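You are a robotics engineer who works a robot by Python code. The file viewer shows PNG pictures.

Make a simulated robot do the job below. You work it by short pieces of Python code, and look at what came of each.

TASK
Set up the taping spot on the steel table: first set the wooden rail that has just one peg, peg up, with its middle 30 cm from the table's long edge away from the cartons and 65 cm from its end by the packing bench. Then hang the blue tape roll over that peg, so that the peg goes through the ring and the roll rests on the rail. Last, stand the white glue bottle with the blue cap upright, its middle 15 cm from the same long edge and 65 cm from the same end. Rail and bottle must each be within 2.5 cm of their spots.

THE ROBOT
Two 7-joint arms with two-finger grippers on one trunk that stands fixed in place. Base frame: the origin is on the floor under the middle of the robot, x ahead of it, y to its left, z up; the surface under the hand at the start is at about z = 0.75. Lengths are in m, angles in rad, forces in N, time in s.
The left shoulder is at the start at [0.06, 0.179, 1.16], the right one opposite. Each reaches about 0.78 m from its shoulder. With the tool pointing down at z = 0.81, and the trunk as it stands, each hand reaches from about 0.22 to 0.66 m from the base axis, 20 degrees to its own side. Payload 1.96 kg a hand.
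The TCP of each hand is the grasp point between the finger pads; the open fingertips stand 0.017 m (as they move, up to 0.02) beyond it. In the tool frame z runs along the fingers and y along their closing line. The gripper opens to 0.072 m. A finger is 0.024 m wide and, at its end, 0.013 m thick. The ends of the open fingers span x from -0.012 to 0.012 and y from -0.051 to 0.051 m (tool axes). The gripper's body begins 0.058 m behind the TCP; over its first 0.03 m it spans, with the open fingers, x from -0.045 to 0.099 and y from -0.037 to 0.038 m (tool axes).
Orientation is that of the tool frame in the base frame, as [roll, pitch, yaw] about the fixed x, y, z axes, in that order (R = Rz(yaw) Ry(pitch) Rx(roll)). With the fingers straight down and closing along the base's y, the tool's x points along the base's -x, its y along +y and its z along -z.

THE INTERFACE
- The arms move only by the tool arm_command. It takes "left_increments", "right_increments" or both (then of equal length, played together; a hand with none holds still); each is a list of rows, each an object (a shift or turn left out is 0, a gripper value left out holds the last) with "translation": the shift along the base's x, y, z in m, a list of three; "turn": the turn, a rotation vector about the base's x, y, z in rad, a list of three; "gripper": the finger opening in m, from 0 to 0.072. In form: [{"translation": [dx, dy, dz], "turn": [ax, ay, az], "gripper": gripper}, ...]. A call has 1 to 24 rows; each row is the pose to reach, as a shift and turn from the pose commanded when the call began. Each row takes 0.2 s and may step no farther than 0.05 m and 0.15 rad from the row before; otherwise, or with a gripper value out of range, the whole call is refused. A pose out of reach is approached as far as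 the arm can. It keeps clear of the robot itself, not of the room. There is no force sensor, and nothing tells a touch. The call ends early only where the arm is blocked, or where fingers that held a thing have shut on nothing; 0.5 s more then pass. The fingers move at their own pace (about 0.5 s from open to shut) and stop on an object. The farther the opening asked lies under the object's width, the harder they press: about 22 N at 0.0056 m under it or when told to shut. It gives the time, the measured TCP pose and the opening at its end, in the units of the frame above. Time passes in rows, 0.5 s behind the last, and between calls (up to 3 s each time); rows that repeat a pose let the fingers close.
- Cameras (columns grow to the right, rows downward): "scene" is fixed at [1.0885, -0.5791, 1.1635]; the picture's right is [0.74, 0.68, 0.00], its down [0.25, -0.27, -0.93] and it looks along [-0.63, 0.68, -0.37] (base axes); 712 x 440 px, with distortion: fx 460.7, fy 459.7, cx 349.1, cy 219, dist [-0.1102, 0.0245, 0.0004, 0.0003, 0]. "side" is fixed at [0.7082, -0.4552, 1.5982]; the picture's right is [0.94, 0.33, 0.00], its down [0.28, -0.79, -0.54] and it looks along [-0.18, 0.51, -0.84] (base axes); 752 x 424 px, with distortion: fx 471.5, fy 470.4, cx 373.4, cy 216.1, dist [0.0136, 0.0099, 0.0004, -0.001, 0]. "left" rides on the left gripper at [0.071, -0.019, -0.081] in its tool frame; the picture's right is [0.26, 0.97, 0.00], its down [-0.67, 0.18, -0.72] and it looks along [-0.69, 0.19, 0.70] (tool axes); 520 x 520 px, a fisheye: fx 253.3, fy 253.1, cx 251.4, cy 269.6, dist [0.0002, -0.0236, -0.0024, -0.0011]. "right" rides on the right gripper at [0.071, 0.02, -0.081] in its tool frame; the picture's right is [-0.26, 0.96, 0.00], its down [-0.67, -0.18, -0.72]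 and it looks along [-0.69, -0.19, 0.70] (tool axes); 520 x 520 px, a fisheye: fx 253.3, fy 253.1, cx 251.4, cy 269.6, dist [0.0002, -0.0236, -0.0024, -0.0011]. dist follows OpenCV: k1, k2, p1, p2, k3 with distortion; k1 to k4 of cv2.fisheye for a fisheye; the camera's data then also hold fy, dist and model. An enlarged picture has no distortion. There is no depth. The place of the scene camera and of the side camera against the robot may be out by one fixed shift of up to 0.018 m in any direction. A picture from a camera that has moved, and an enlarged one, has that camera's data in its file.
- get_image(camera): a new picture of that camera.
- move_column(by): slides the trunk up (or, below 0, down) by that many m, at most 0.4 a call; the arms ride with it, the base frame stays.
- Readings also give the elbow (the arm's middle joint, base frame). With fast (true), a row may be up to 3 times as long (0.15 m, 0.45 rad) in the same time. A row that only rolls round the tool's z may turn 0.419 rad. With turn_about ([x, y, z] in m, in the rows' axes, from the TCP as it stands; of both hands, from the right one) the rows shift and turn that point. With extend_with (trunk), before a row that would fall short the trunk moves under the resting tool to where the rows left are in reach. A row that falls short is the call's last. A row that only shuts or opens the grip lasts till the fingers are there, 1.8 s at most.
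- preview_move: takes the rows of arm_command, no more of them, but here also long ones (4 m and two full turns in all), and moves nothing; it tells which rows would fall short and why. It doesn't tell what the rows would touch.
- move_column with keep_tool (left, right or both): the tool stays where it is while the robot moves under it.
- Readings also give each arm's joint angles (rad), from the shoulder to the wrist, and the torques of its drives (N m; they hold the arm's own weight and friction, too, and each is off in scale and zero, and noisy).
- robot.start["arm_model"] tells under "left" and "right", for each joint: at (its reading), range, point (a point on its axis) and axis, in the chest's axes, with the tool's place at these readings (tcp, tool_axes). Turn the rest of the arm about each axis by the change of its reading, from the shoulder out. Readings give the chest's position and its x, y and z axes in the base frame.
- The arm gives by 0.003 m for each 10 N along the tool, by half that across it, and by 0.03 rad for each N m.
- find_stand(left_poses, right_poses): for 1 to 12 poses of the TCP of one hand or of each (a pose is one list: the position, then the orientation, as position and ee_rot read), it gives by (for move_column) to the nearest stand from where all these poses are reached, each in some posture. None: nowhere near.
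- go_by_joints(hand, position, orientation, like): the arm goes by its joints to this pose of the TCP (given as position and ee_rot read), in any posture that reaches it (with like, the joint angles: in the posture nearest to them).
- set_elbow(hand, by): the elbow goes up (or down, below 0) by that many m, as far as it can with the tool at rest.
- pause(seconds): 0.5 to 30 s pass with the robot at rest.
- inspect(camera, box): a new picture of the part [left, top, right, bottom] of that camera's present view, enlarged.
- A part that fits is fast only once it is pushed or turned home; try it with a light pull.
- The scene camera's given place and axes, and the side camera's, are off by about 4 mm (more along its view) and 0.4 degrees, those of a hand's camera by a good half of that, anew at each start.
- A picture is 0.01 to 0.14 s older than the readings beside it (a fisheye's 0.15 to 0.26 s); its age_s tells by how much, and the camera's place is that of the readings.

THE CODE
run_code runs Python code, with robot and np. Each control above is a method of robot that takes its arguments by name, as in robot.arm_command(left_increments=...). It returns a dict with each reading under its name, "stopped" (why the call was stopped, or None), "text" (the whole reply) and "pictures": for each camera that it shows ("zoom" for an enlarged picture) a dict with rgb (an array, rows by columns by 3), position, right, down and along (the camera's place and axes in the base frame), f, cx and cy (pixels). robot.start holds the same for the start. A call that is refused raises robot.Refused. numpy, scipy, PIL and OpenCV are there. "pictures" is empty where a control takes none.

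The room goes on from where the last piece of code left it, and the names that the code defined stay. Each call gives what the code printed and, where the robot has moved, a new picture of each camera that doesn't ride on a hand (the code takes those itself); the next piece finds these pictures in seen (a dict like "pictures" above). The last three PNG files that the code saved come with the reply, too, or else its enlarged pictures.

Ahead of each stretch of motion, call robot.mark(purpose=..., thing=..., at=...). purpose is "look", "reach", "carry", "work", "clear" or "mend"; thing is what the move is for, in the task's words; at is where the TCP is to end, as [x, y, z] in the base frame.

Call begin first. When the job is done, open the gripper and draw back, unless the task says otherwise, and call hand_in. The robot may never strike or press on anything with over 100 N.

Request:
begin()

```text
The code runs in /workdir/runs/start0.
clock: 0.0
left_position: [0.4558, 0.1926, 1.0656]
left_ee_rot: [3.141, 0.0, -3.141]
left_width: 0.072
left_joint angles: [0.035, 0.318, 0.0, 1.862, 0.0, 0.958, -0.035]
left_joint torques: [0.37, -7.6, -0.15, -5.59, 0.09, -0.06, 0.0]
left_elbow: [0.1776, 0.1828, 1.4076]
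right_position: [0.4421, -0.1958, 1.0298]
right_ee_rot: [3.141, -0.002, 3.14]
right_width: 0.0718
right_joint angles: [-0.068, 0.347, -0.126, 1.958, 0.058, 0.838, -0.089]
right_joint torques: [0.26, -10.47, -0.65, -5.03, -0.05, -0.02, 0.01]
right_elbow: [0.1835, -0.1731, 1.403]
trunk travel left (down, up): [-0.705, 0.285]
chest position: [0.0022, 0.0003, 1.1603]
chest axes: [[1.0, -0.0002, -0.0018], [0.0002, 1.0, 0.0], [0.0018, 0.0, 1.0]]
at 0 s; pictures: scene, side
```

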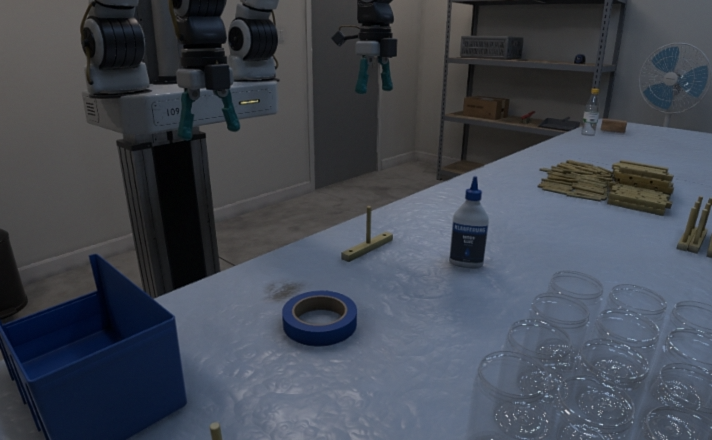

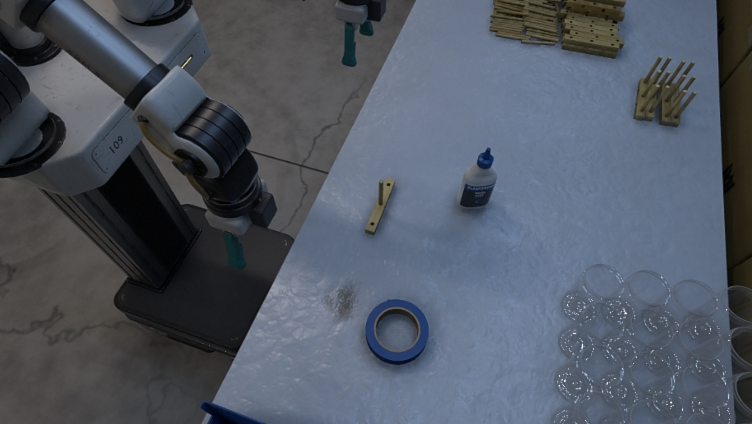

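```python
import cv2, os, json
from PIL import Image
print(robot.start.keys())
print(robot.start['text'])
P={}
for c in ['scene','side','left','right']:
    r=robot.get_image(camera=c)
    P[c]=r['pictures'][c]
    print(c,{k:v for k,v in P[c].items() if k!='rgb'})
def sv(p,name,s=2):
    im=Image.fromarray(np.asarray(p['rgb'] if isinstance(p,dict) else p).astype(np.uint8))
    im=im.resize((im.width*s,im.height*s),Image.LANCZOS); im.save(name)
sv(P['left'],'left.png');sv(P['right'],'right.png');sv(P['scene'],'scene.png')
print(robot.start['arm_model'])
```

```text
dict_keys(['stopped', 'text', 'clock', 'left_position', 'left_ee_rot', 'left_width', 'left_joint angles', 'left_joint torques', 'left_elbow', 'right_position', 'right_ee_rot', 'right_width', 'right_joint angles', 'right_joint torques', 'right_elbow', 'trunk travel left (down, up)', 'chest position', 'chest axes', 'pictures', 'arm_model'])
clock: 0.0
left_position: [0.4558, 0.1926, 1.0656]
left_ee_rot: [3.141, 0.0, -3.141]
left_width: 0.072
left_joint angles: [0.035, 0.318, 0.0, 1.862, 0.0, 0.958, -0.035]
left_joint torques: [0.37, -7.6, -0.15, -5.59, 0.09, -0.06, 0.0]
left_elbow: [0.1776, 0.1828, 1.4076]
right_position: [0.4421, -0.1958, 1.0298]
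right_ee_rot: [3.141, -0.002, 3.14]
right_width: 0.0718
right_joint angles: [-0.068, 0.347, -0.126, 1.958, 0.058, 0.838, -0.089]
right_joint torques: [0.26, -10.47, -0.65, -5.03, -0.05, -0.02, 0.01]
right_elbow: [0.1835, -0.1731, 1.403]
trunk travel left (down, up): [-0.705, 0.285]
chest position: [0.0022, 0.0003, 1.1603]
chest axes: [[1.0, -0.0002, -0.0018], [0.0002, 1.0, 0.0], [0.0018, 0.0, 1.0]]
scene {'position': array([ 1.0885, -0.5791,  1.1635]), 'right': array([0.7351, 0.6779, 0.    ]), 'down': array([ 0.2479, -0.2688, -0.9307]), 'along': array([-0.631 ,  0.6842, -0.3657]), 'f': 460.7, 'cx': 349.1, 'cy': 219.0, 'fy': 459.7, 'dist': array([-0.1102,  0.0245,  0.0004,  0.0003,  0.    ]), 'model': 'radial', 'age_s': 0.064}
side {'position': array([ 0.7082, -0.4552,  1.5982]), 'right': array([0.9438, 0.3305, 0.    ]), 'down': array([ 0.2782, -0.7944, -0.5399]), 'along': array([-0.1784,  0.5096, -0.8417]), 'f': 471.5, 'cx': 373.4, 'cy': 216.1, 'fy': 470.4, 'dist': array([ 0.0136,  0.0099,  0.0004, -0.001 ,  0.    ]), 'model': 'radial', 'age_s': 0.086}
left {'position': array([0.3845, 0.1722, 1.1469]), 'right': array([-2.615e-01,  9.652e-01, -9.000e-04]), 'down': array([0.6731, 0.183 , 0.7165]), 'along': array([ 0.6917,  0.1866, -0.6976]), 'f': 253.3, 'cx': 251.4, 'cy': 269.6, 'fy': 253.1, 'dist': array([ 0.0002, -0.0236, -0.0024, -0.0011]), 'model': 'fisheye', 'age_s': 0.194}
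right {'position': array([ 0.3708, -0.1765,  1.1124]), 'right': array([ 2.633e-01,  9.647e-01, -3.000e-04]), 'down': array([ 0.675 , -0.1839,  0.7146]), 'along': array([ 0.6893, -0.1882, -0.6996]), 'f': 253.3, 'cx': 251.4, 'cy': 269.6, 'fy': 253.1, 'dist': array([ 0.0002, -0.0236, -0.0024, -0.0011]), 'model': 'fisheye', 'age_s': 0.246}
{'left': {'at': [0.03508, 0.31782, 0.0, 1.86157, 0.0, 0.95906, -0.03526], 'range': [[-2.25147, 2.25147], [-0.31416, 2.70526], [-2.56563, 2.56563], [0.03491, 2.56563], [-2.86234, 2.86234], [-2.00713, 0.95993], [-3.00197, 3.00197]], 'point': [[0.0581, 0.1785, -0.0995], [0.0579, 0.1785, 0.0005], [0.083, 0.1794, 0.0775], [0.1745, 0.1826, 0.2463], [0.2765, 0.1862, 0.2176], [0.4513, 0.1923, 0.0962], [0.4516, 0.1923, 0.0262]], 'axis': [[-0.0018, 0.0, 1.0], [-0.035, 0.9994, 0.0], [-0.3106, -0.0109, -0.9505], [-0.035, 0.9994, -0.0001], [-0.821, -0.0287, 0.5702], [-0.035, 0.9994, 0.0], [-0.005, -0.0002, 1.0]], 'slides': [False, False, False, False, False, False, False], 'tcp': [0.4522, 0.1923, -0.0918], 'tool_axes': [[-1.0, 0.0003, -0.005], [0.0003, 1.0, 0.0002], [0.005, 0.0002, -1.0]]}, 'right': {'at': [-0.06807, 0.34715, -0.12566, 1.95843, 0.0576, 0.83863, -0.08831], 'range': [[-2.25147, 2.25147], [-0.31416, 2.70526], [-2.56563, 2.56563], [0.03491, 2.56563], [-2.86234, 2.86234], [-2.00713, 0.95993], [-3.00197, 3.00197]], 'point': [[0.0581, -0.1786, -0.0995], [0.0579, -0.1786, 0.0005], [0.0852, -0.1767, 0.0767], [0.1815, -0.1745, 0.2429], [0.279, -0.1811, 0.2018], [0.4371, -0.1951, 0.0599], [0.4373, -0.1951, -0.0101]], 'axis': [[0.0018, 0.0, -1.0], [-0.068, 0.9977, -0.0001], [0.3378, 0.0231, 0.9409], [0.0502, 0.9978, -0.0425], [0.7425, -0.0658, -0.6666], [0.0886, 0.9961, 0.0003], [0.0026, 0.0001, -1.0]], 'slides': [False, False, False, False, False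, False, False], 'tcp': [0.4376, -0.1951, -0.1281], 'tool_axes': [[-1.0, 0.0003, -0.0026], [0.0003, 1.0, 0.0001], [0.0026, 0.0001, -1.0]]}}
at 0 s; pictures: left.png, right.png, scene.png
```

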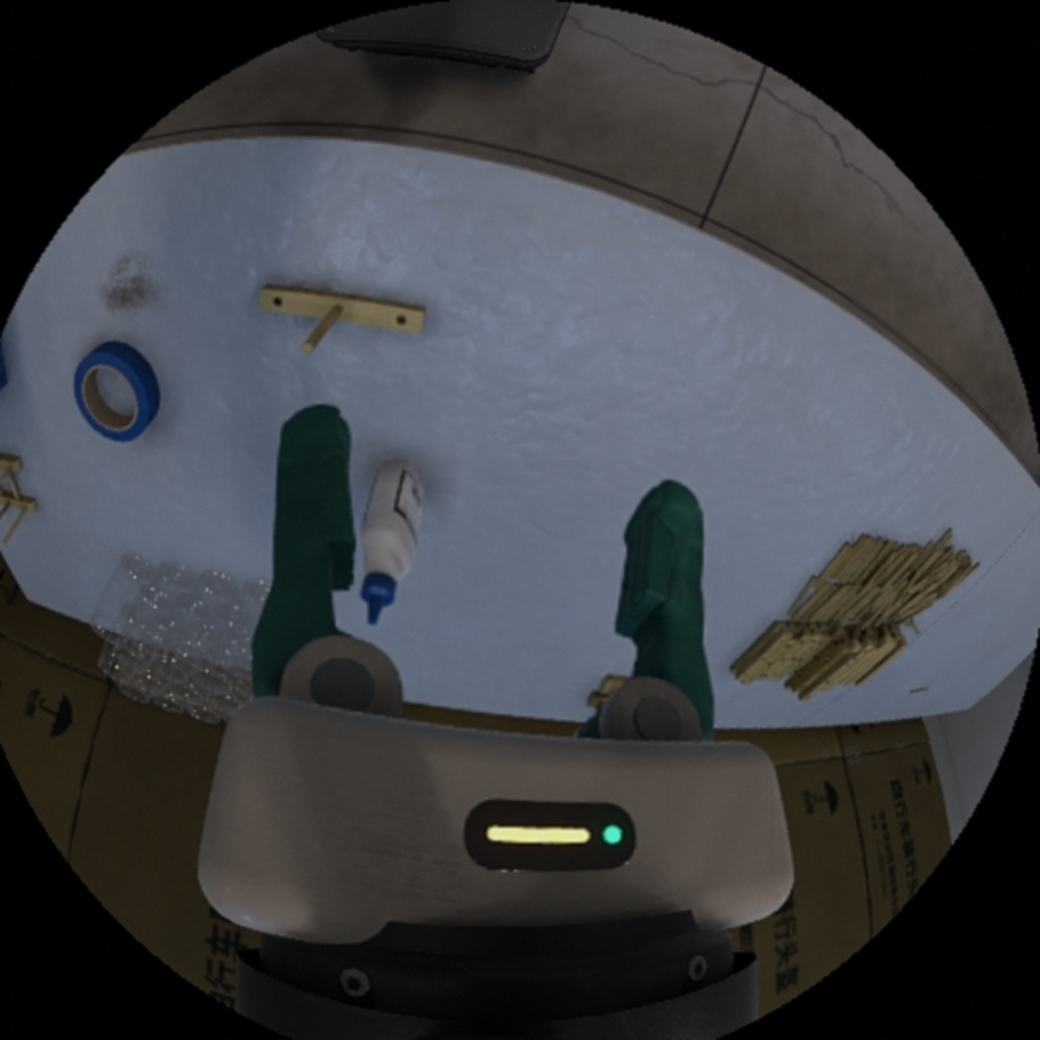

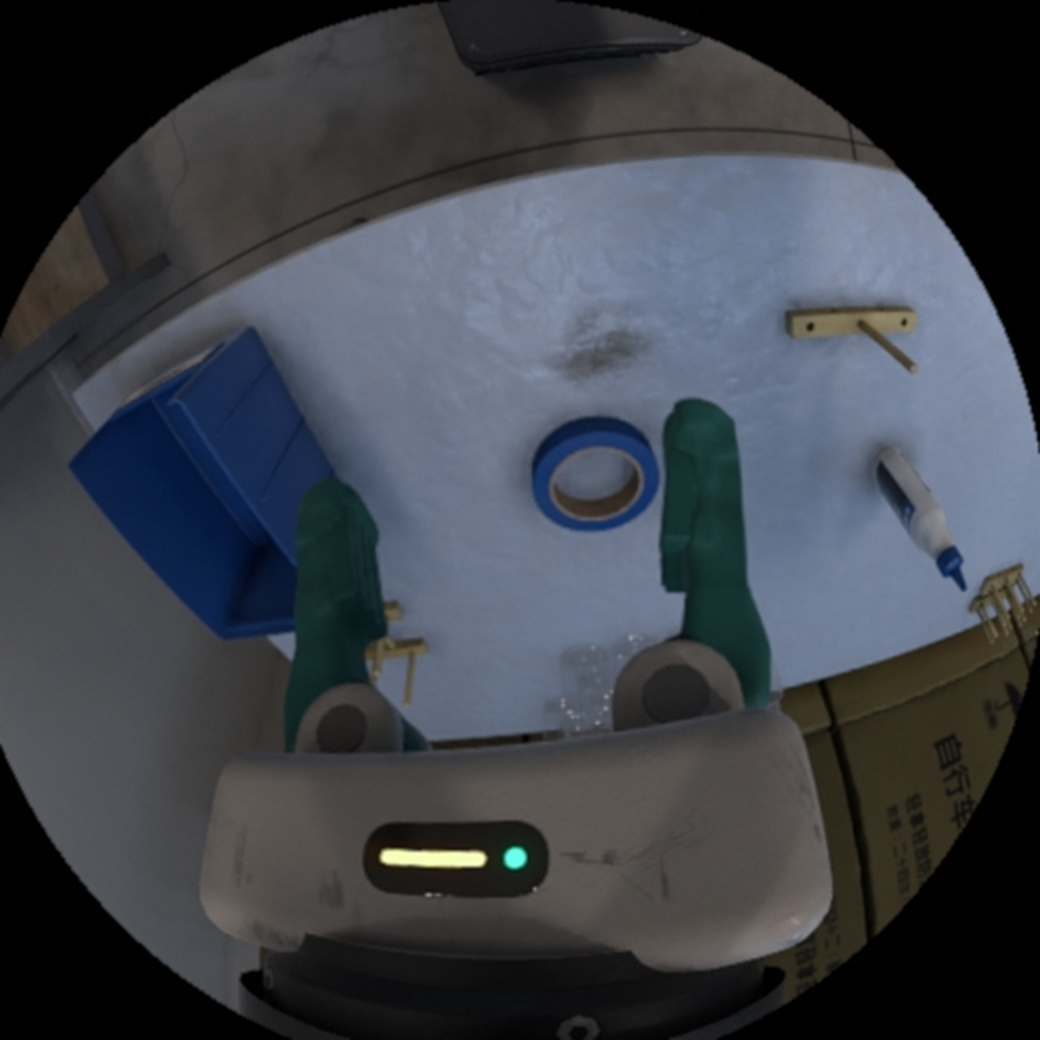

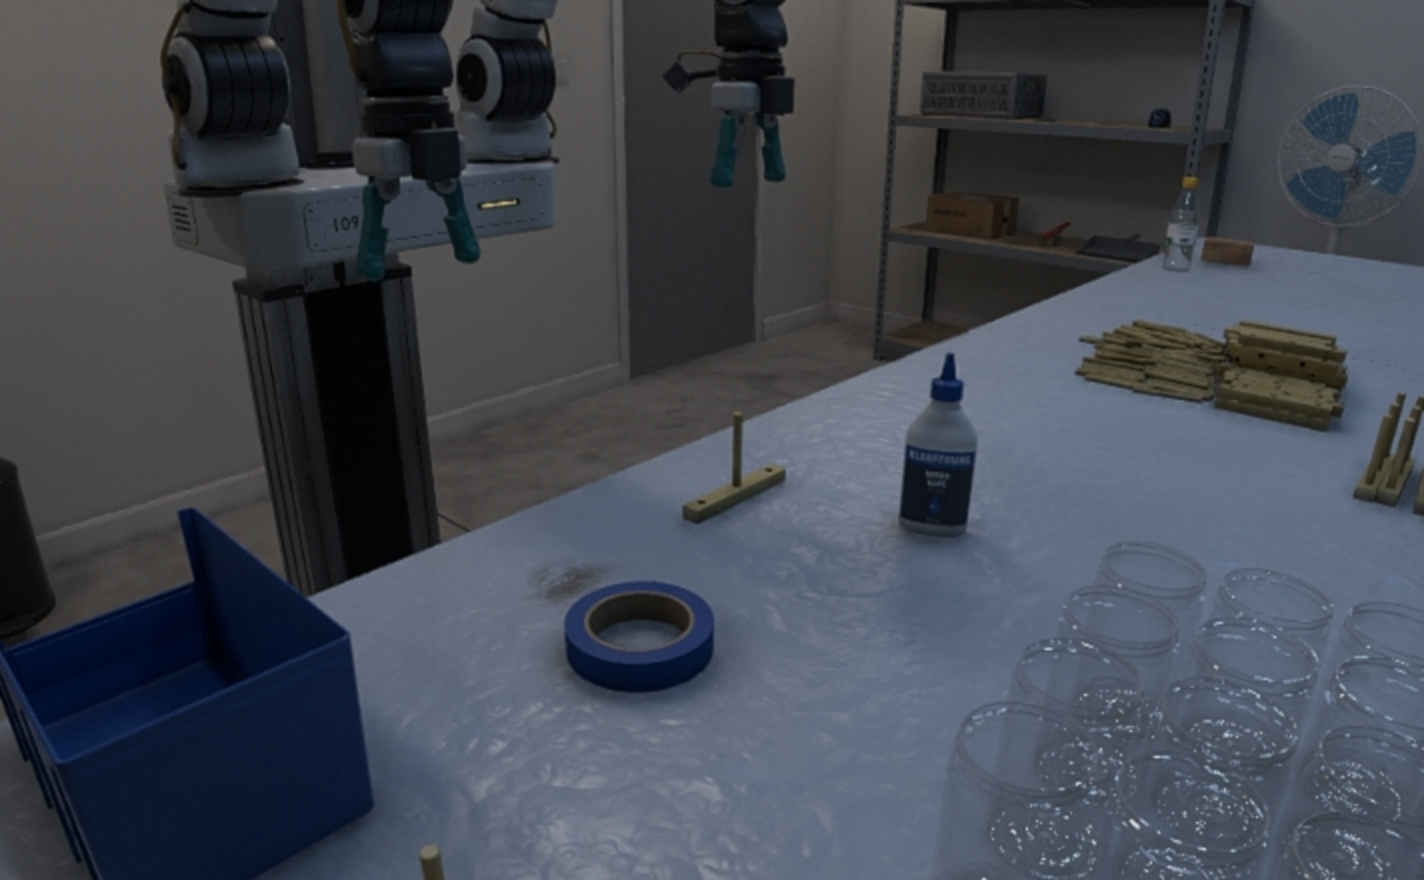

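```python
from scipy.spatial.transform import Rotation as Rot
def ray(p,uv):
    uv=np.array(uv,float).reshape(-1,1,2)
    K=np.array([[p['f'],0,p['cx']],[0,p.get('fy',p['f']),p['cy']],[0,0,1]])
    m=p.get('model')
    if m=='fisheye':
        x=(uv[:,0,0]-p['cx'])/p['f']; y=(uv[:,0,1]-p['cy'])/p['fy']
        td=np.hypot(x,y); k=p['dist']; t=td.copy()
        for _ in range(30):
            f=t*(1+k[0]*t**2+k[1]*t**4+k[2]*t**6+k[3]*t**8)-td
            df=1+3*k[0]*t**2+5*k[1]*t**4+7*k[2]*t**6+9*k[3]*t**8
            t-=f/df
        s=np.sin(t)/np.maximum(td,1e-9)
        d=np.stack([x*s,y*s,np.cos(t)],1)
    else:
        dist=np.array(p['dist'],float) if p.get('dist') is not None else np.zeros(5)
        n=cv2.undistortPointsIter(uv,K,dist,None,None,(3,100,1e-10))[:,0]
        d=np.c_[n,np.ones(len(n))]
    R=np.stack([p['right'],p['down'],p['along']],1)
    d=d@R.T
    return d/np.linalg.norm(d,axis=1,keepdims=True)
def onz(p,uv,z):
    d=ray(p,uv); o=np.array(p['position'])
    return o+d*((z-o[2])/d[:,2])[:,None]
def proj(p,X):
    X=np.array(X,float).reshape(-1,3)
    R=np.stack([p['right'],p['down'],p['along']],1)
    c=(X-p['position'])@R
    fy=p.get('fy',p['f'])
    if p.get('model')=='fisheye':
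        r=np.hypot(c[:,0],c[:,1]); t=np.arctan2(r,c[:,2]); k=p['dist']
        td=t*(1+k[0]*t**2+k[1]*t**4+k[2]*t**6+k[3]*t**8)
        return np.stack([p['cx']+p['f']*td*c[:,0]/r,p['cy']+fy*td*c[:,1]/r],1)
    x=c[:,0]/c[:,2];y=c[:,1]/c[:,2]
    if p.get('dist') is not None:
        k1,k2,p1,p2,k3=p['dist']; r2=x*x+y*y; s=1+k1*r2+k2*r2**2+k3*r2**3
        x,y=x*s+2*p1*x*y+p2*(r2+2*x*x), y*s+p1*(r2+2*y*y)+2*p2*x*y
    return np.stack([p['cx']+p['f']*x,p['cy']+fy*y],1)
def tri(obs):
    A=np.zeros((3,3));b=np.zeros(3);L=[]
    for p,uv in obs:
        d=ray(p,uv)[0];M=np.eye(3)-np.outer(d,d);A+=M;b+=M@p['position'];L.append((M,p['position']))
    X=np.linalg.solve(A,b)
    return X,[float(np.linalg.norm(M@(X-o))) for M,o in L]
np.set_printoptions(precision=4,suppress=True)
Z={}
def zoom(name,cam,box):
    r=robot.inspect(camera=cam,box=box); z=r['pictures']['zoom']; Z[name]=z
    print(name,z['rgb'].shape,{k:v for k,v in z.items() if k!='rgb'})
    return z
z=zoom('rcorner','right',[0,80,160,260]); sv(z,'a.png',1)
z=zoom('rend','right',[100,270,240,390]); sv(z,'b.png',1)
z=zoom('lend','left',[0,200,110,340]); sv(z,'c.png',1)
```

```text
rcorner (520, 520, 3) {'position': array([ 0.3708, -0.1765,  1.1124]), 'right': array([ 0.2633,  0.9647, -0.0003]), 'down': array([ 0.675 , -0.1839,  0.7146]), 'along': array([ 0.6893, -0.1882, -0.6996]), 'f': 247.1, 'cx': 529.7, 'cy': 529.7, 'age_s': 0.246}
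rend (520, 520, 3) {'position': array([ 0.3708, -0.1765,  1.1124]), 'right': array([ 0.2633,  0.9647, -0.0003]), 'down': array([ 0.675 , -0.1839,  0.7146]), 'along': array([ 0.6893, -0.1882, -0.6996]), 'f': 727.8, 'cx': 552.6, 'cy': 39.2, 'age_s': 0.246}
lend (520, 520, 3) {'position': array([0.3845, 0.1722, 1.1469]), 'right': array([-0.2615,  0.9652, -0.0009]), 'down': array([0.6731, 0.183 , 0.7165]), 'along': array([ 0.6917,  0.1866, -0.6976]), 'f': 460.1, 'cx': 808.0, 'cy': 258.3, 'age_s': 0.194}
at 0 s; pictures: a.png, b.png, c.png
```

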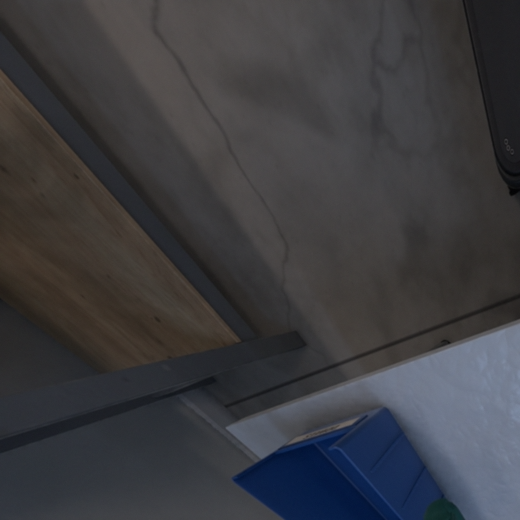

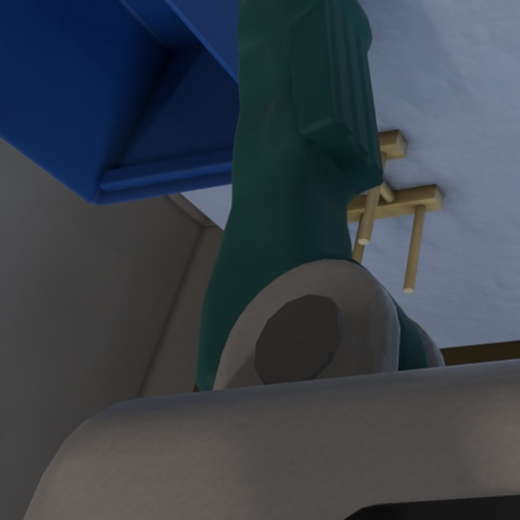

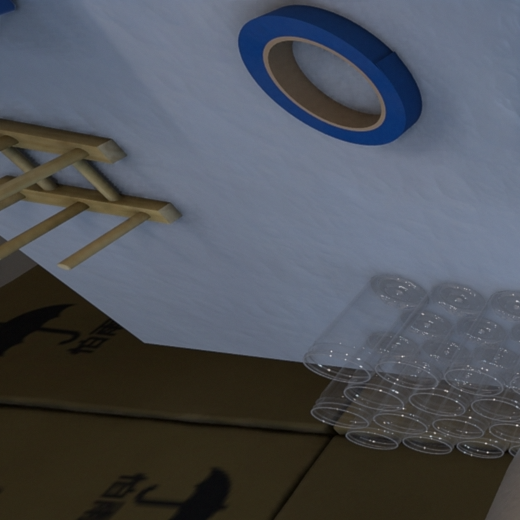

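```python
print(onz(Z['rcorner'],[[225,428],[520,319],[255,454]],0.75))
print(onz(Z['lend'],[[145,343],[20,250],[300,362]],0.75))
print(onz(Z['rend'],[[182,194],[222,228],[445,348],[520,340]],0.75))
z=zoom('rail_r','right',[385,135,470,200]); sv(z,'a.png',2)
z=zoom('rail_l','left',[122,125,222,195]); sv(z,'b.png',2)
z=zoom('rail_s','side',[335,170,425,240]); sv(z,'c.png',2)
```

```text
[[ 0.4025 -0.6515  0.75  ]
 [ 0.3994 -0.1957  0.75  ]
 [ 0.4457 -0.6518  0.75  ]]
[[ 1.223  -0.651   0.75  ]
 [ 1.0156 -0.6506  0.75  ]
 [ 1.2242 -0.4492  0.75  ]]
[[ 0.8334 -0.6522  0.75  ]
 [ 0.8958 -0.6517  0.75  ]
 [ 1.2273 -0.5503  0.75  ]
 [ 1.2283 -0.4521  0.75  ]]
rail_r (520, 520, 3) {'position': array([ 0.3708, -0.1765,  1.1124]), 'right': array([ 0.2633,  0.9647, -0.0003]), 'down': array([ 0.675 , -0.1839,  0.7146]), 'along': array([ 0.6893, -0.1882, -0.6996]), 'f': 593.4, 'cx': -357.7, 'cy': 623.4, 'age_s': 0.246}
rail_l (520, 520, 3) {'position': array([0.3845, 0.1722, 1.1469]), 'right': array([-0.2615,  0.9652, -0.0009]), 'down': array([0.6731, 0.183 , 0.7165]), 'along': array([ 0.6917,  0.1866, -0.6976]), 'f': 979.6, 'cx': 637.3, 'cy': 765.8, 'age_s': 0.194}
rail_s (421, 752, 3) {'position': array([ 0.7082, -0.4552,  1.5982]), 'right': array([0.9438, 0.3305, 0.    ]), 'down': array([ 0.2782, -0.7944, -0.5399]), 'along': array([-0.1784,  0.5096, -0.8417]), 'f': 2828.4, 'cx': 336.2, 'cy': 277.0, 'age_s': 0.086}
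at 0 s; pictures: a.png, b.png, c.png
```

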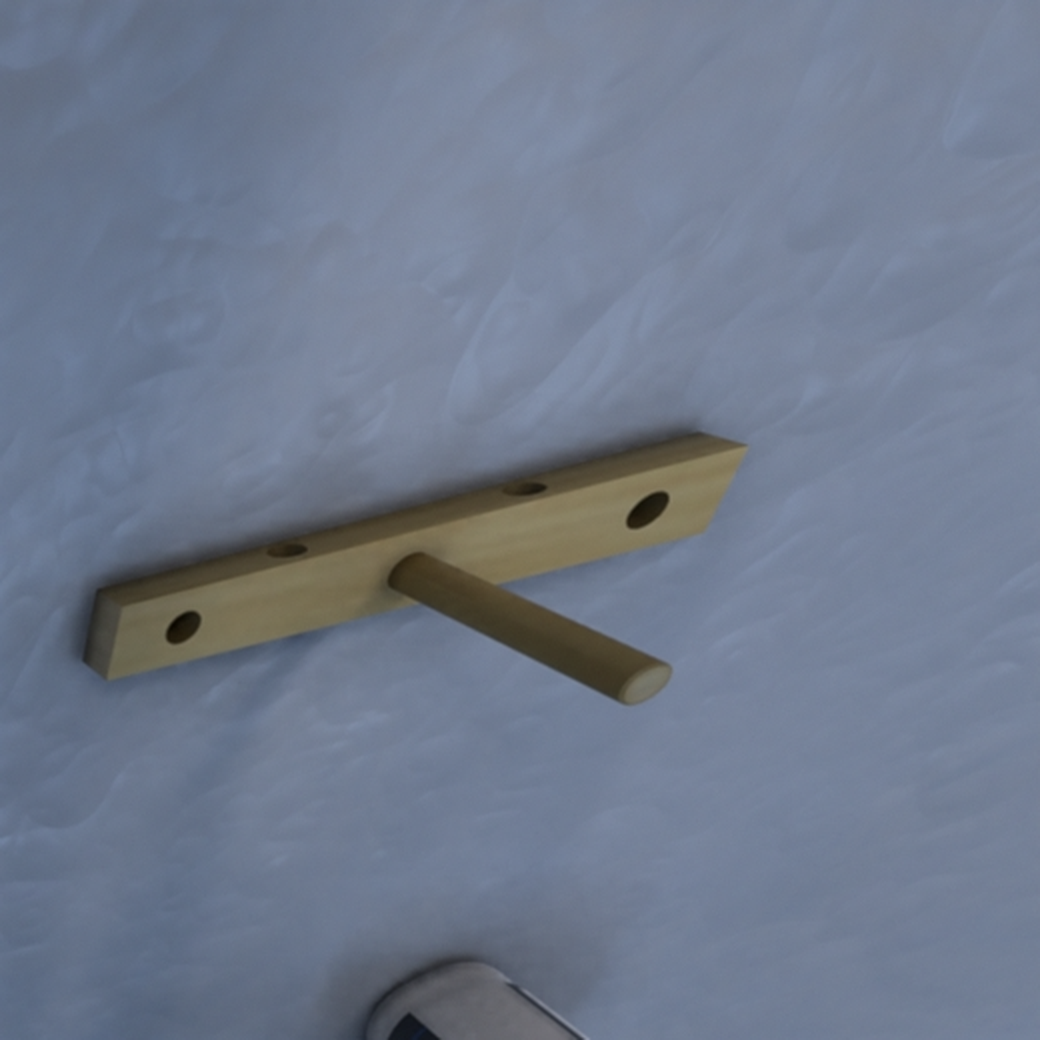

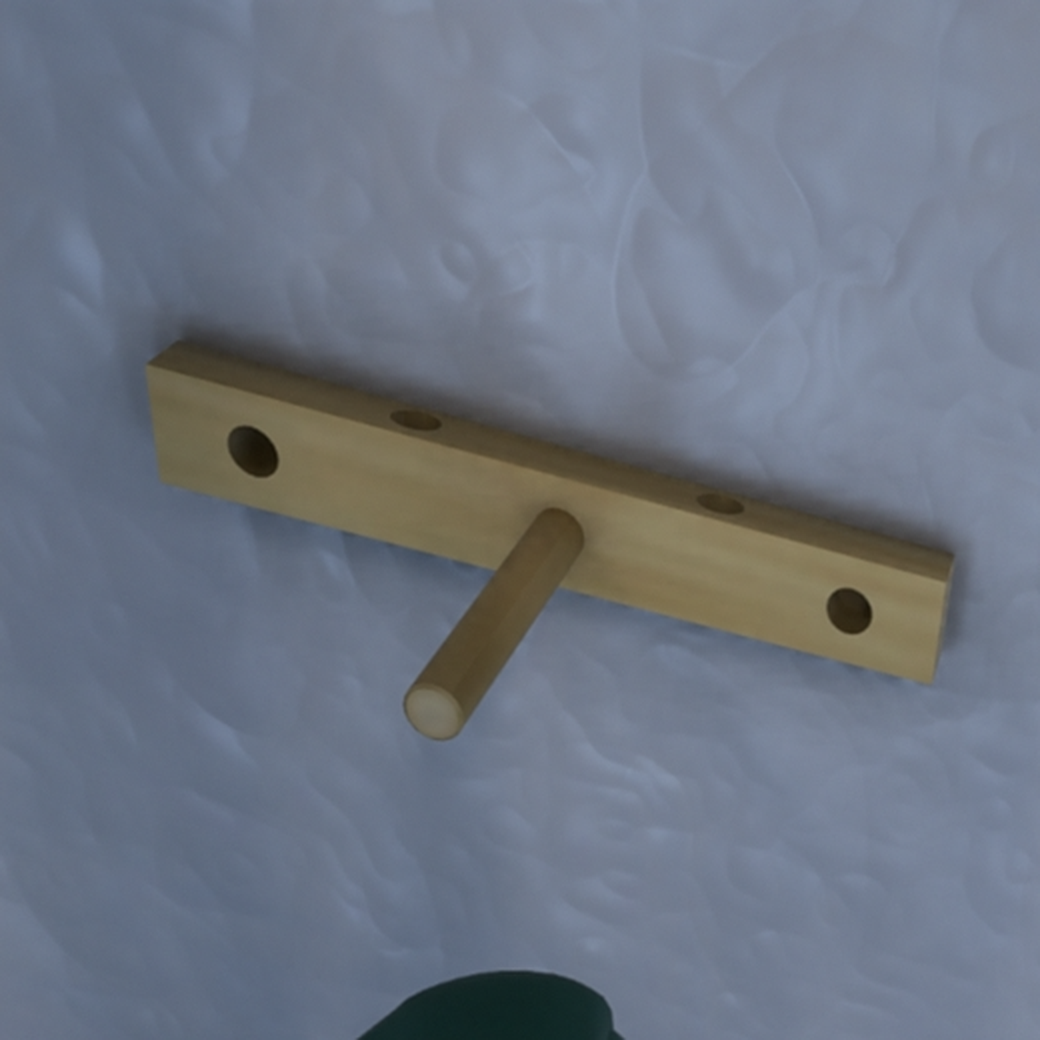

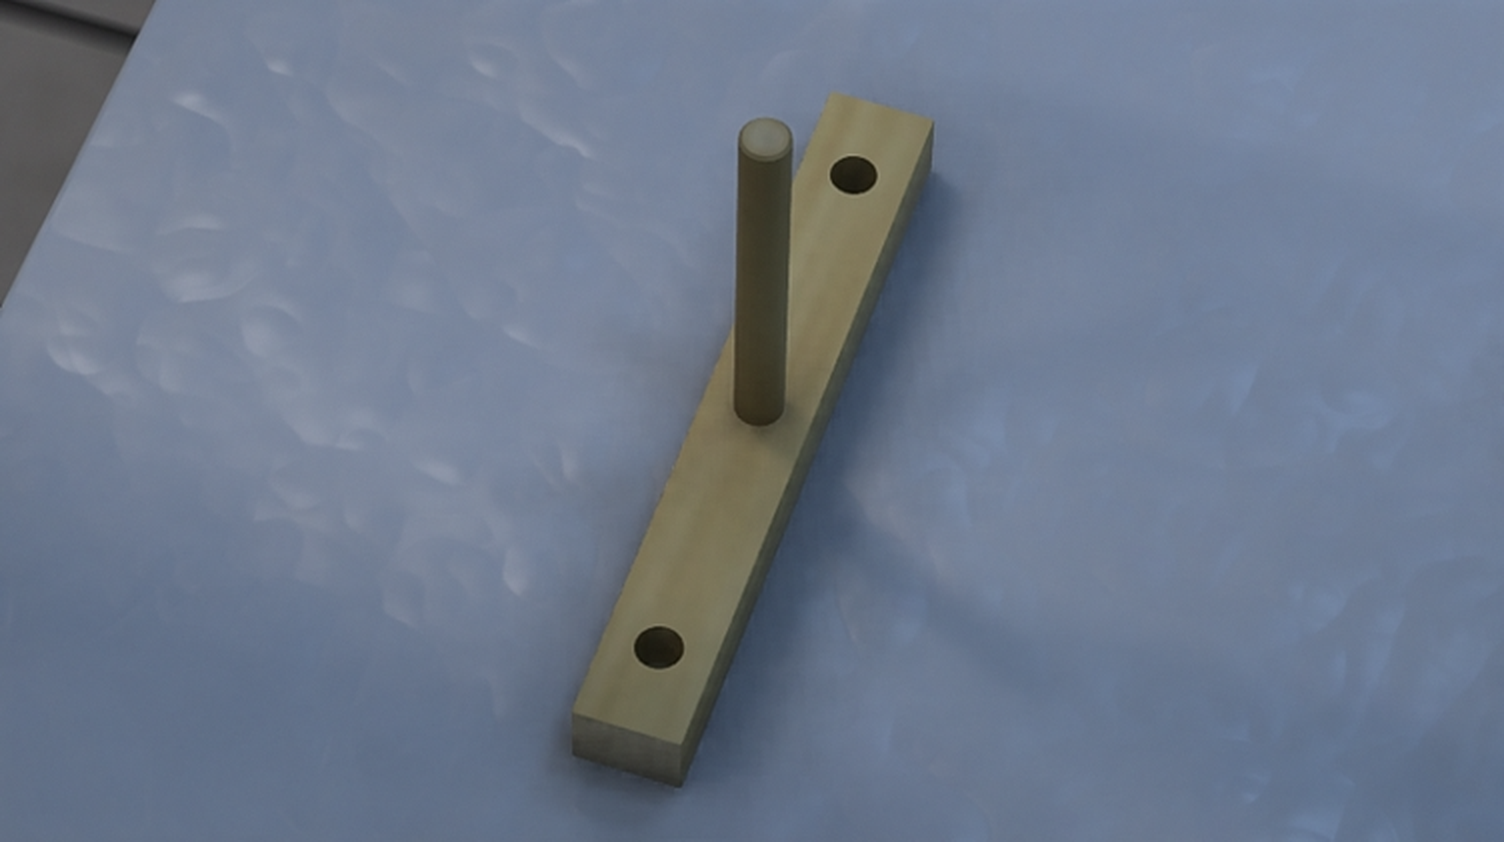

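```python
def h(u,v,s=2): return [(u+0.5)/s-0.5,(v+0.5)/s-0.5]
F={'holeR':[(183,627),(253,451),(659,647)],'holeL':[(648,510),(849,610),(853,174)],'pegtop':[(646,684),(433,713),(766,137)],
'tNR':[(124,606),(147,364),(573,712)],'tFR':[(107,680),(161,482),(683,742)],'tNL':[(749,446),(947,582),(832,93)],'tFL':[(704,533),(933,684),(934,121)]}
for k,v in F.items():
    X,e=tri([(Z['rail_r'],h(*v[0])),(Z['rail_l'],h(*v[1]))])
    print(k,X,np.round(e,4),'side@z',onz(Z['rail_s'],h(*v[2]),X[2])[0]-X)
for k,v in {'bNR':[(99,589),(180,341)],'bNL':[(699,432),(954,555)]}.items():
    print(k,tri([(Z['rail_r'],h(*v[0])),(Z['rail_l'],h(*v[1]))]))
z=zoom('bot_sc','scene',[420,168,520,276]); sv(z,'a.png',2)
z=zoom('bot_l','left',[150,220,245,320]); sv(z,'b.png',2)
z=zoom('bot_s','side',[435,140,525,215]); sv(z,'c.png',2)
```

```text
holeR [0.5424 0.0276 0.7689] [0.0001 0.0001] side@z [-0.006   0.0006  0.    ]
holeL [0.5417 0.1324 0.7706] [0.0001 0.0001] side@z [-0.0051  0.0018  0.    ]
pegtop [0.5421 0.0804 0.8468] [0.0002 0.0002] side@z [-0.0057  0.002   0.    ]
tNR [0.5327 0.0113 0.7686] [0.0002 0.0002] side@z [-0.0059 -0.0001  0.    ]
tFR [0.5523 0.0111 0.7684] [0.0001 0.0001] side@z [-0.0058  0.0008  0.    ]
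tNL [0.5321 0.1492 0.7703] [0.0002 0.0002] side@z [-0.0051  0.0014  0.    ]
tFL [0.5516 0.1493 0.7701] [0.0003 0.0003] side@z [-0.005   0.0016  0.    ]
bNR (array([0.5328, 0.0114, 0.7544]), [0.00019862790930510132, 0.0001986279093051826])
bNL (array([0.5322, 0.1489, 0.756 ]), [5.9658275472672326e-05, 5.965827547260447e-05])
bot_sc (443, 712, 3) {'position': array([ 1.0885, -0.5791,  1.1635]), 'right': array([0.7351, 0.6779, 0.    ]), 'down': array([ 0.2479, -0.2688, -0.9307]), 'along': array([-0.631 ,  0.6842, -0.3657]), 'f': 1853.4, 'cx': -136.4, 'cy': 208.9, 'age_s': 0.064}
bot_l (520, 520, 3) {'position': array([0.3845, 0.1722, 1.1469]), 'right': array([-0.2615,  0.9652, -0.0009]), 'down': array([0.6731, 0.183 , 0.7165]), 'along': array([ 0.6917,  0.1866, -0.6976]), 'f': 1226.1, 'cx': 539.0, 'cy': 257.6, 'age_s': 0.194}
bot_s (421, 752, 3) {'position': array([ 0.7082, -0.4552,  1.5982]), 'right': array([0.9438, 0.3305, 0.    ]), 'down': array([ 0.2782, -0.7944, -0.5399]), 'along': array([-0.1784,  0.5096, -0.8417]), 'f': 2636.9, 'cx': -219.9, 'cy': 426.5, 'age_s': 0.086}
at 0 s; pictures: a.png, b.png, c.png
```

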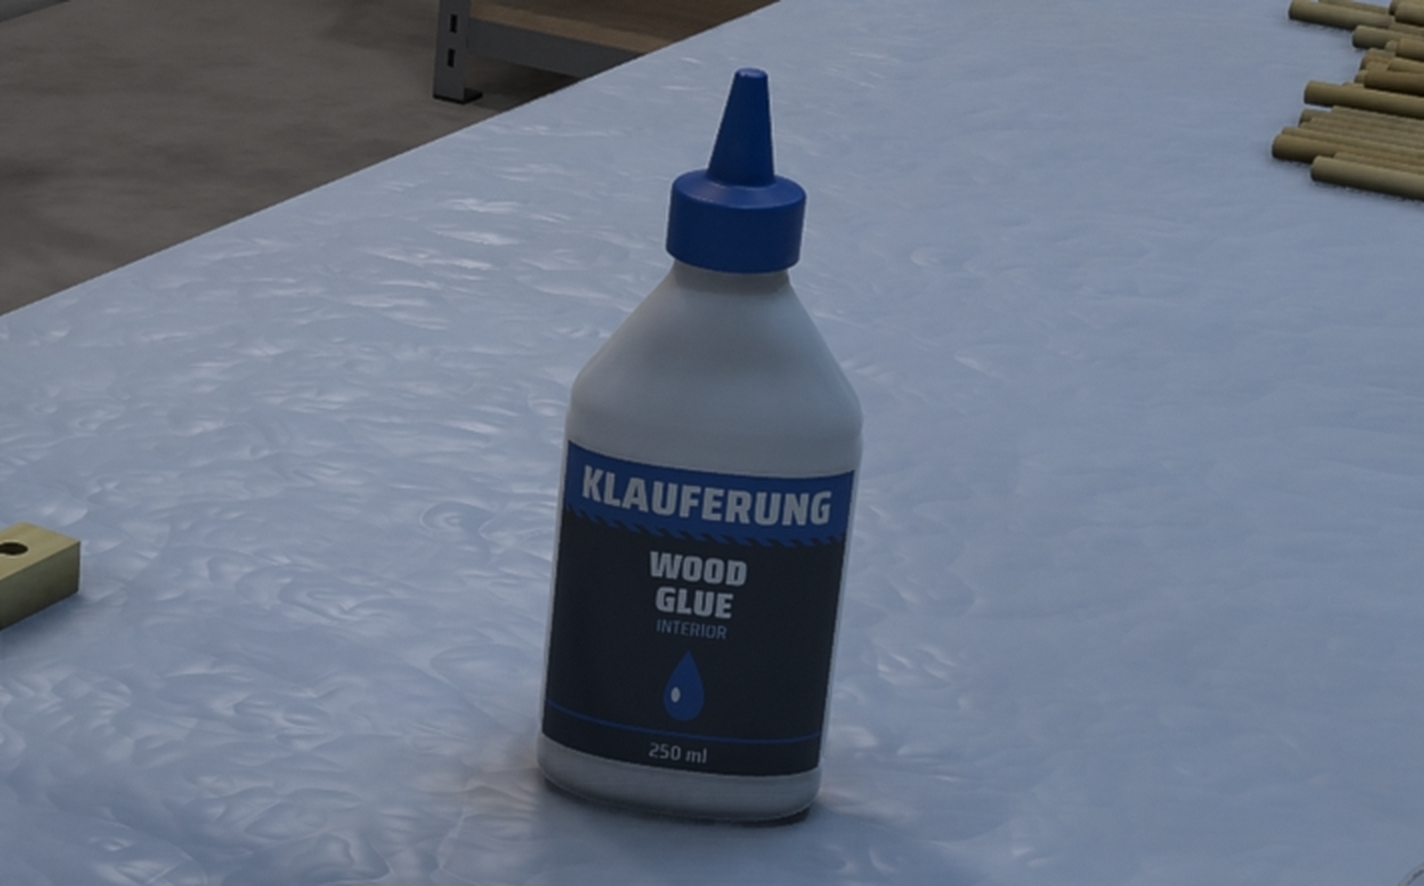

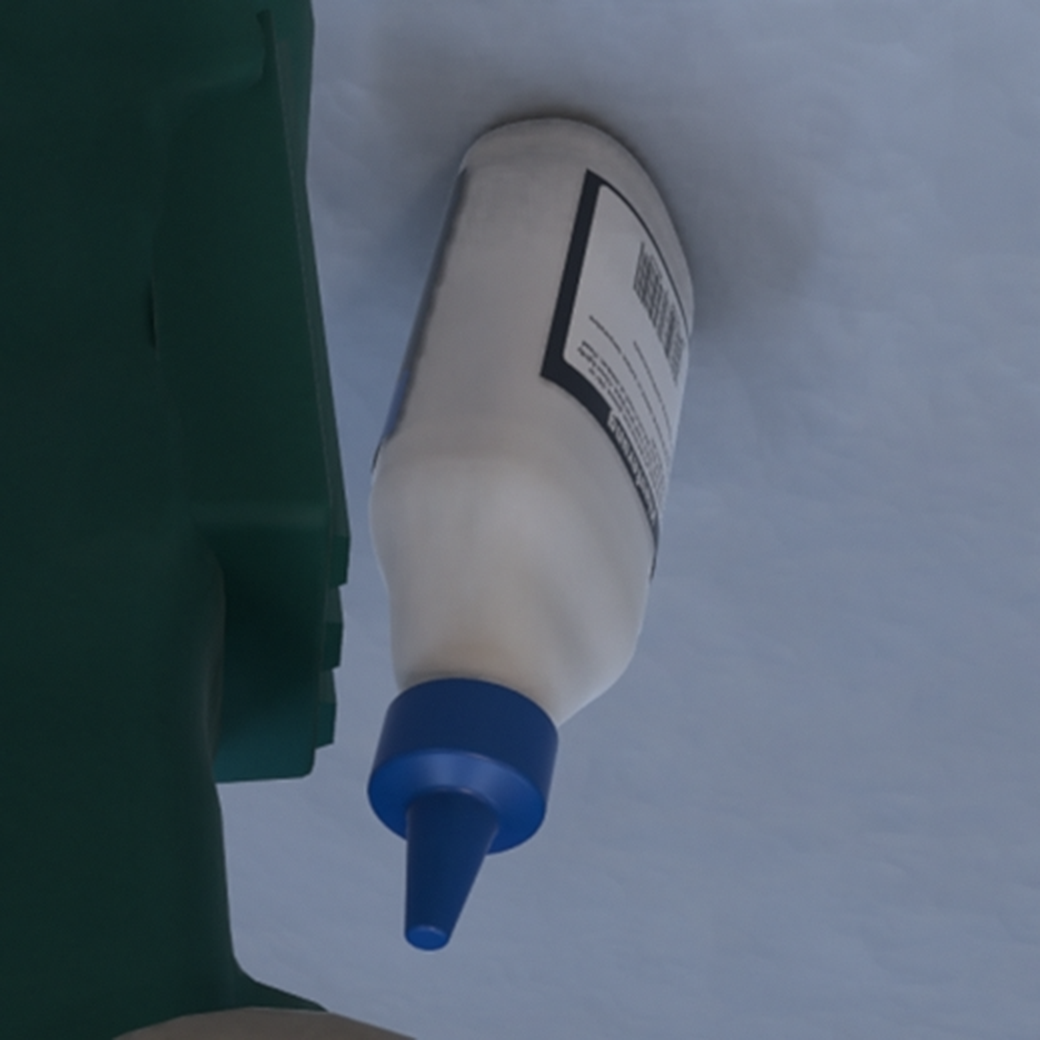

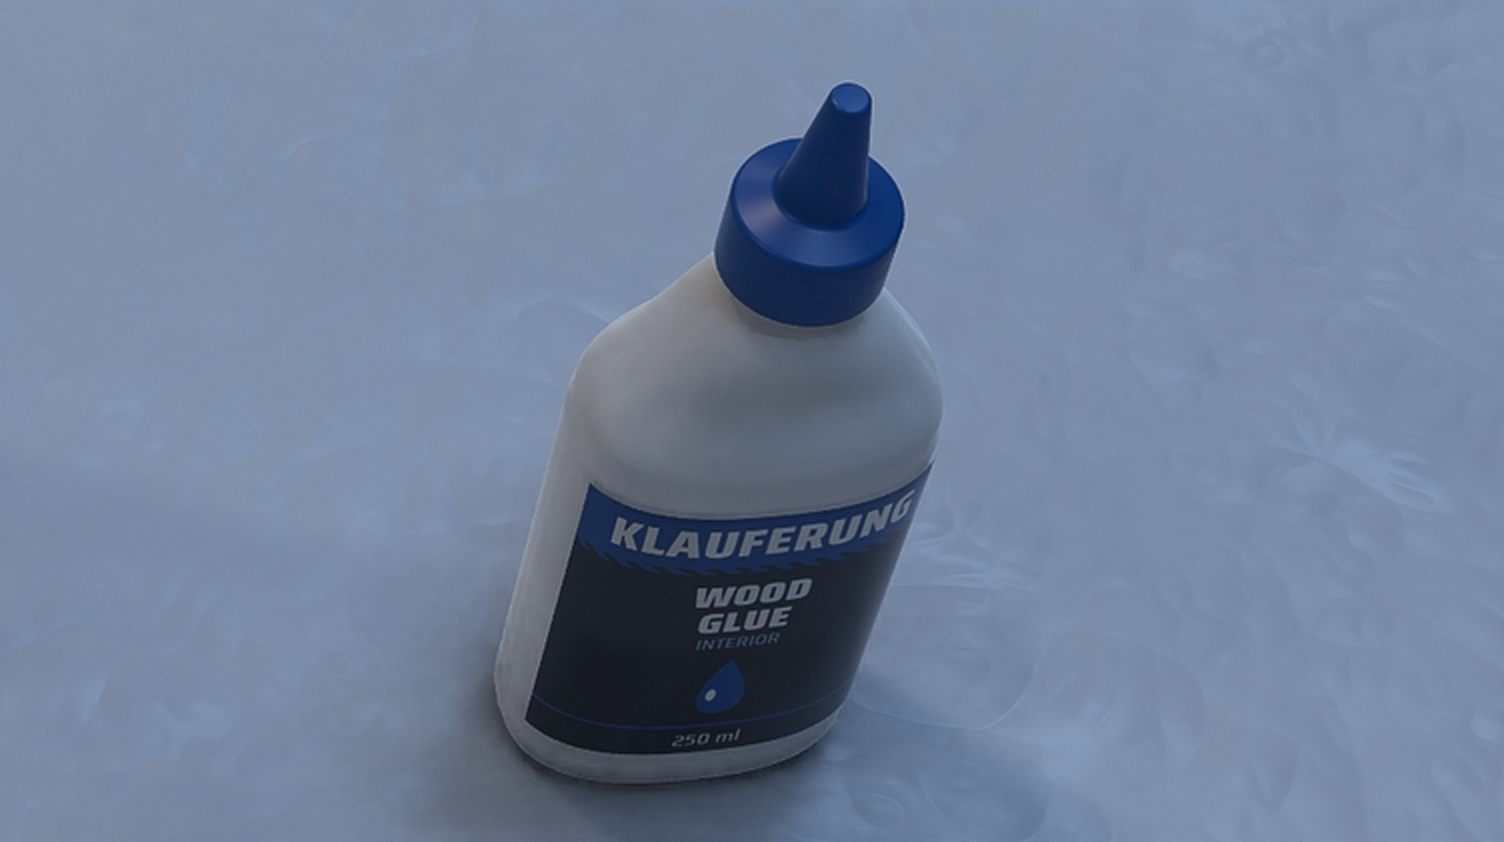

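```python
z=zoom('bot_r','right',[420,210,505,305]); sv(z,'a.png',2)
z=zoom('tape_r','right',[255,195,342,280]); sv(z,'b.png',2)
z=zoom('tape_sc','scene',[265,282,375,352]); sv(z,'c.png',2)
```

```text
bot_r (520, 520, 3) {'position': array([ 0.3708, -0.1765,  1.1124]), 'right': array([ 0.2633,  0.9647, -0.0003]), 'down': array([ 0.675 , -0.1839,  0.7146]), 'along': array([ 0.6893, -0.1882, -0.6996]), 'f': 534.4, 'cx': -423.1, 'cy': 307.1, 'age_s': 0.246}
tape_r (520, 520, 3) {'position': array([ 0.3708, -0.1765,  1.1124]), 'right': array([ 0.2633,  0.9647, -0.0003]), 'down': array([ 0.675 , -0.1839,  0.7146]), 'along': array([ 0.6893, -0.1882, -0.6996]), 'f': 1397.4, 'cx': -20.2, 'cy': 452.3, 'age_s': 0.246}
tape_sc (443, 712, 3) {'position': array([ 1.0885, -0.5791,  1.1635]), 'right': array([0.7351, 0.6779, 0.    ]), 'down': array([ 0.2479, -0.2688, -0.9307]), 'along': array([-0.631 ,  0.6842, -0.3657]), 'f': 2841.4, 'cx': 538.0, 'cy': -390.2, 'age_s': 0.064}
at 0 s; pictures: a.png, b.png, c.png
```

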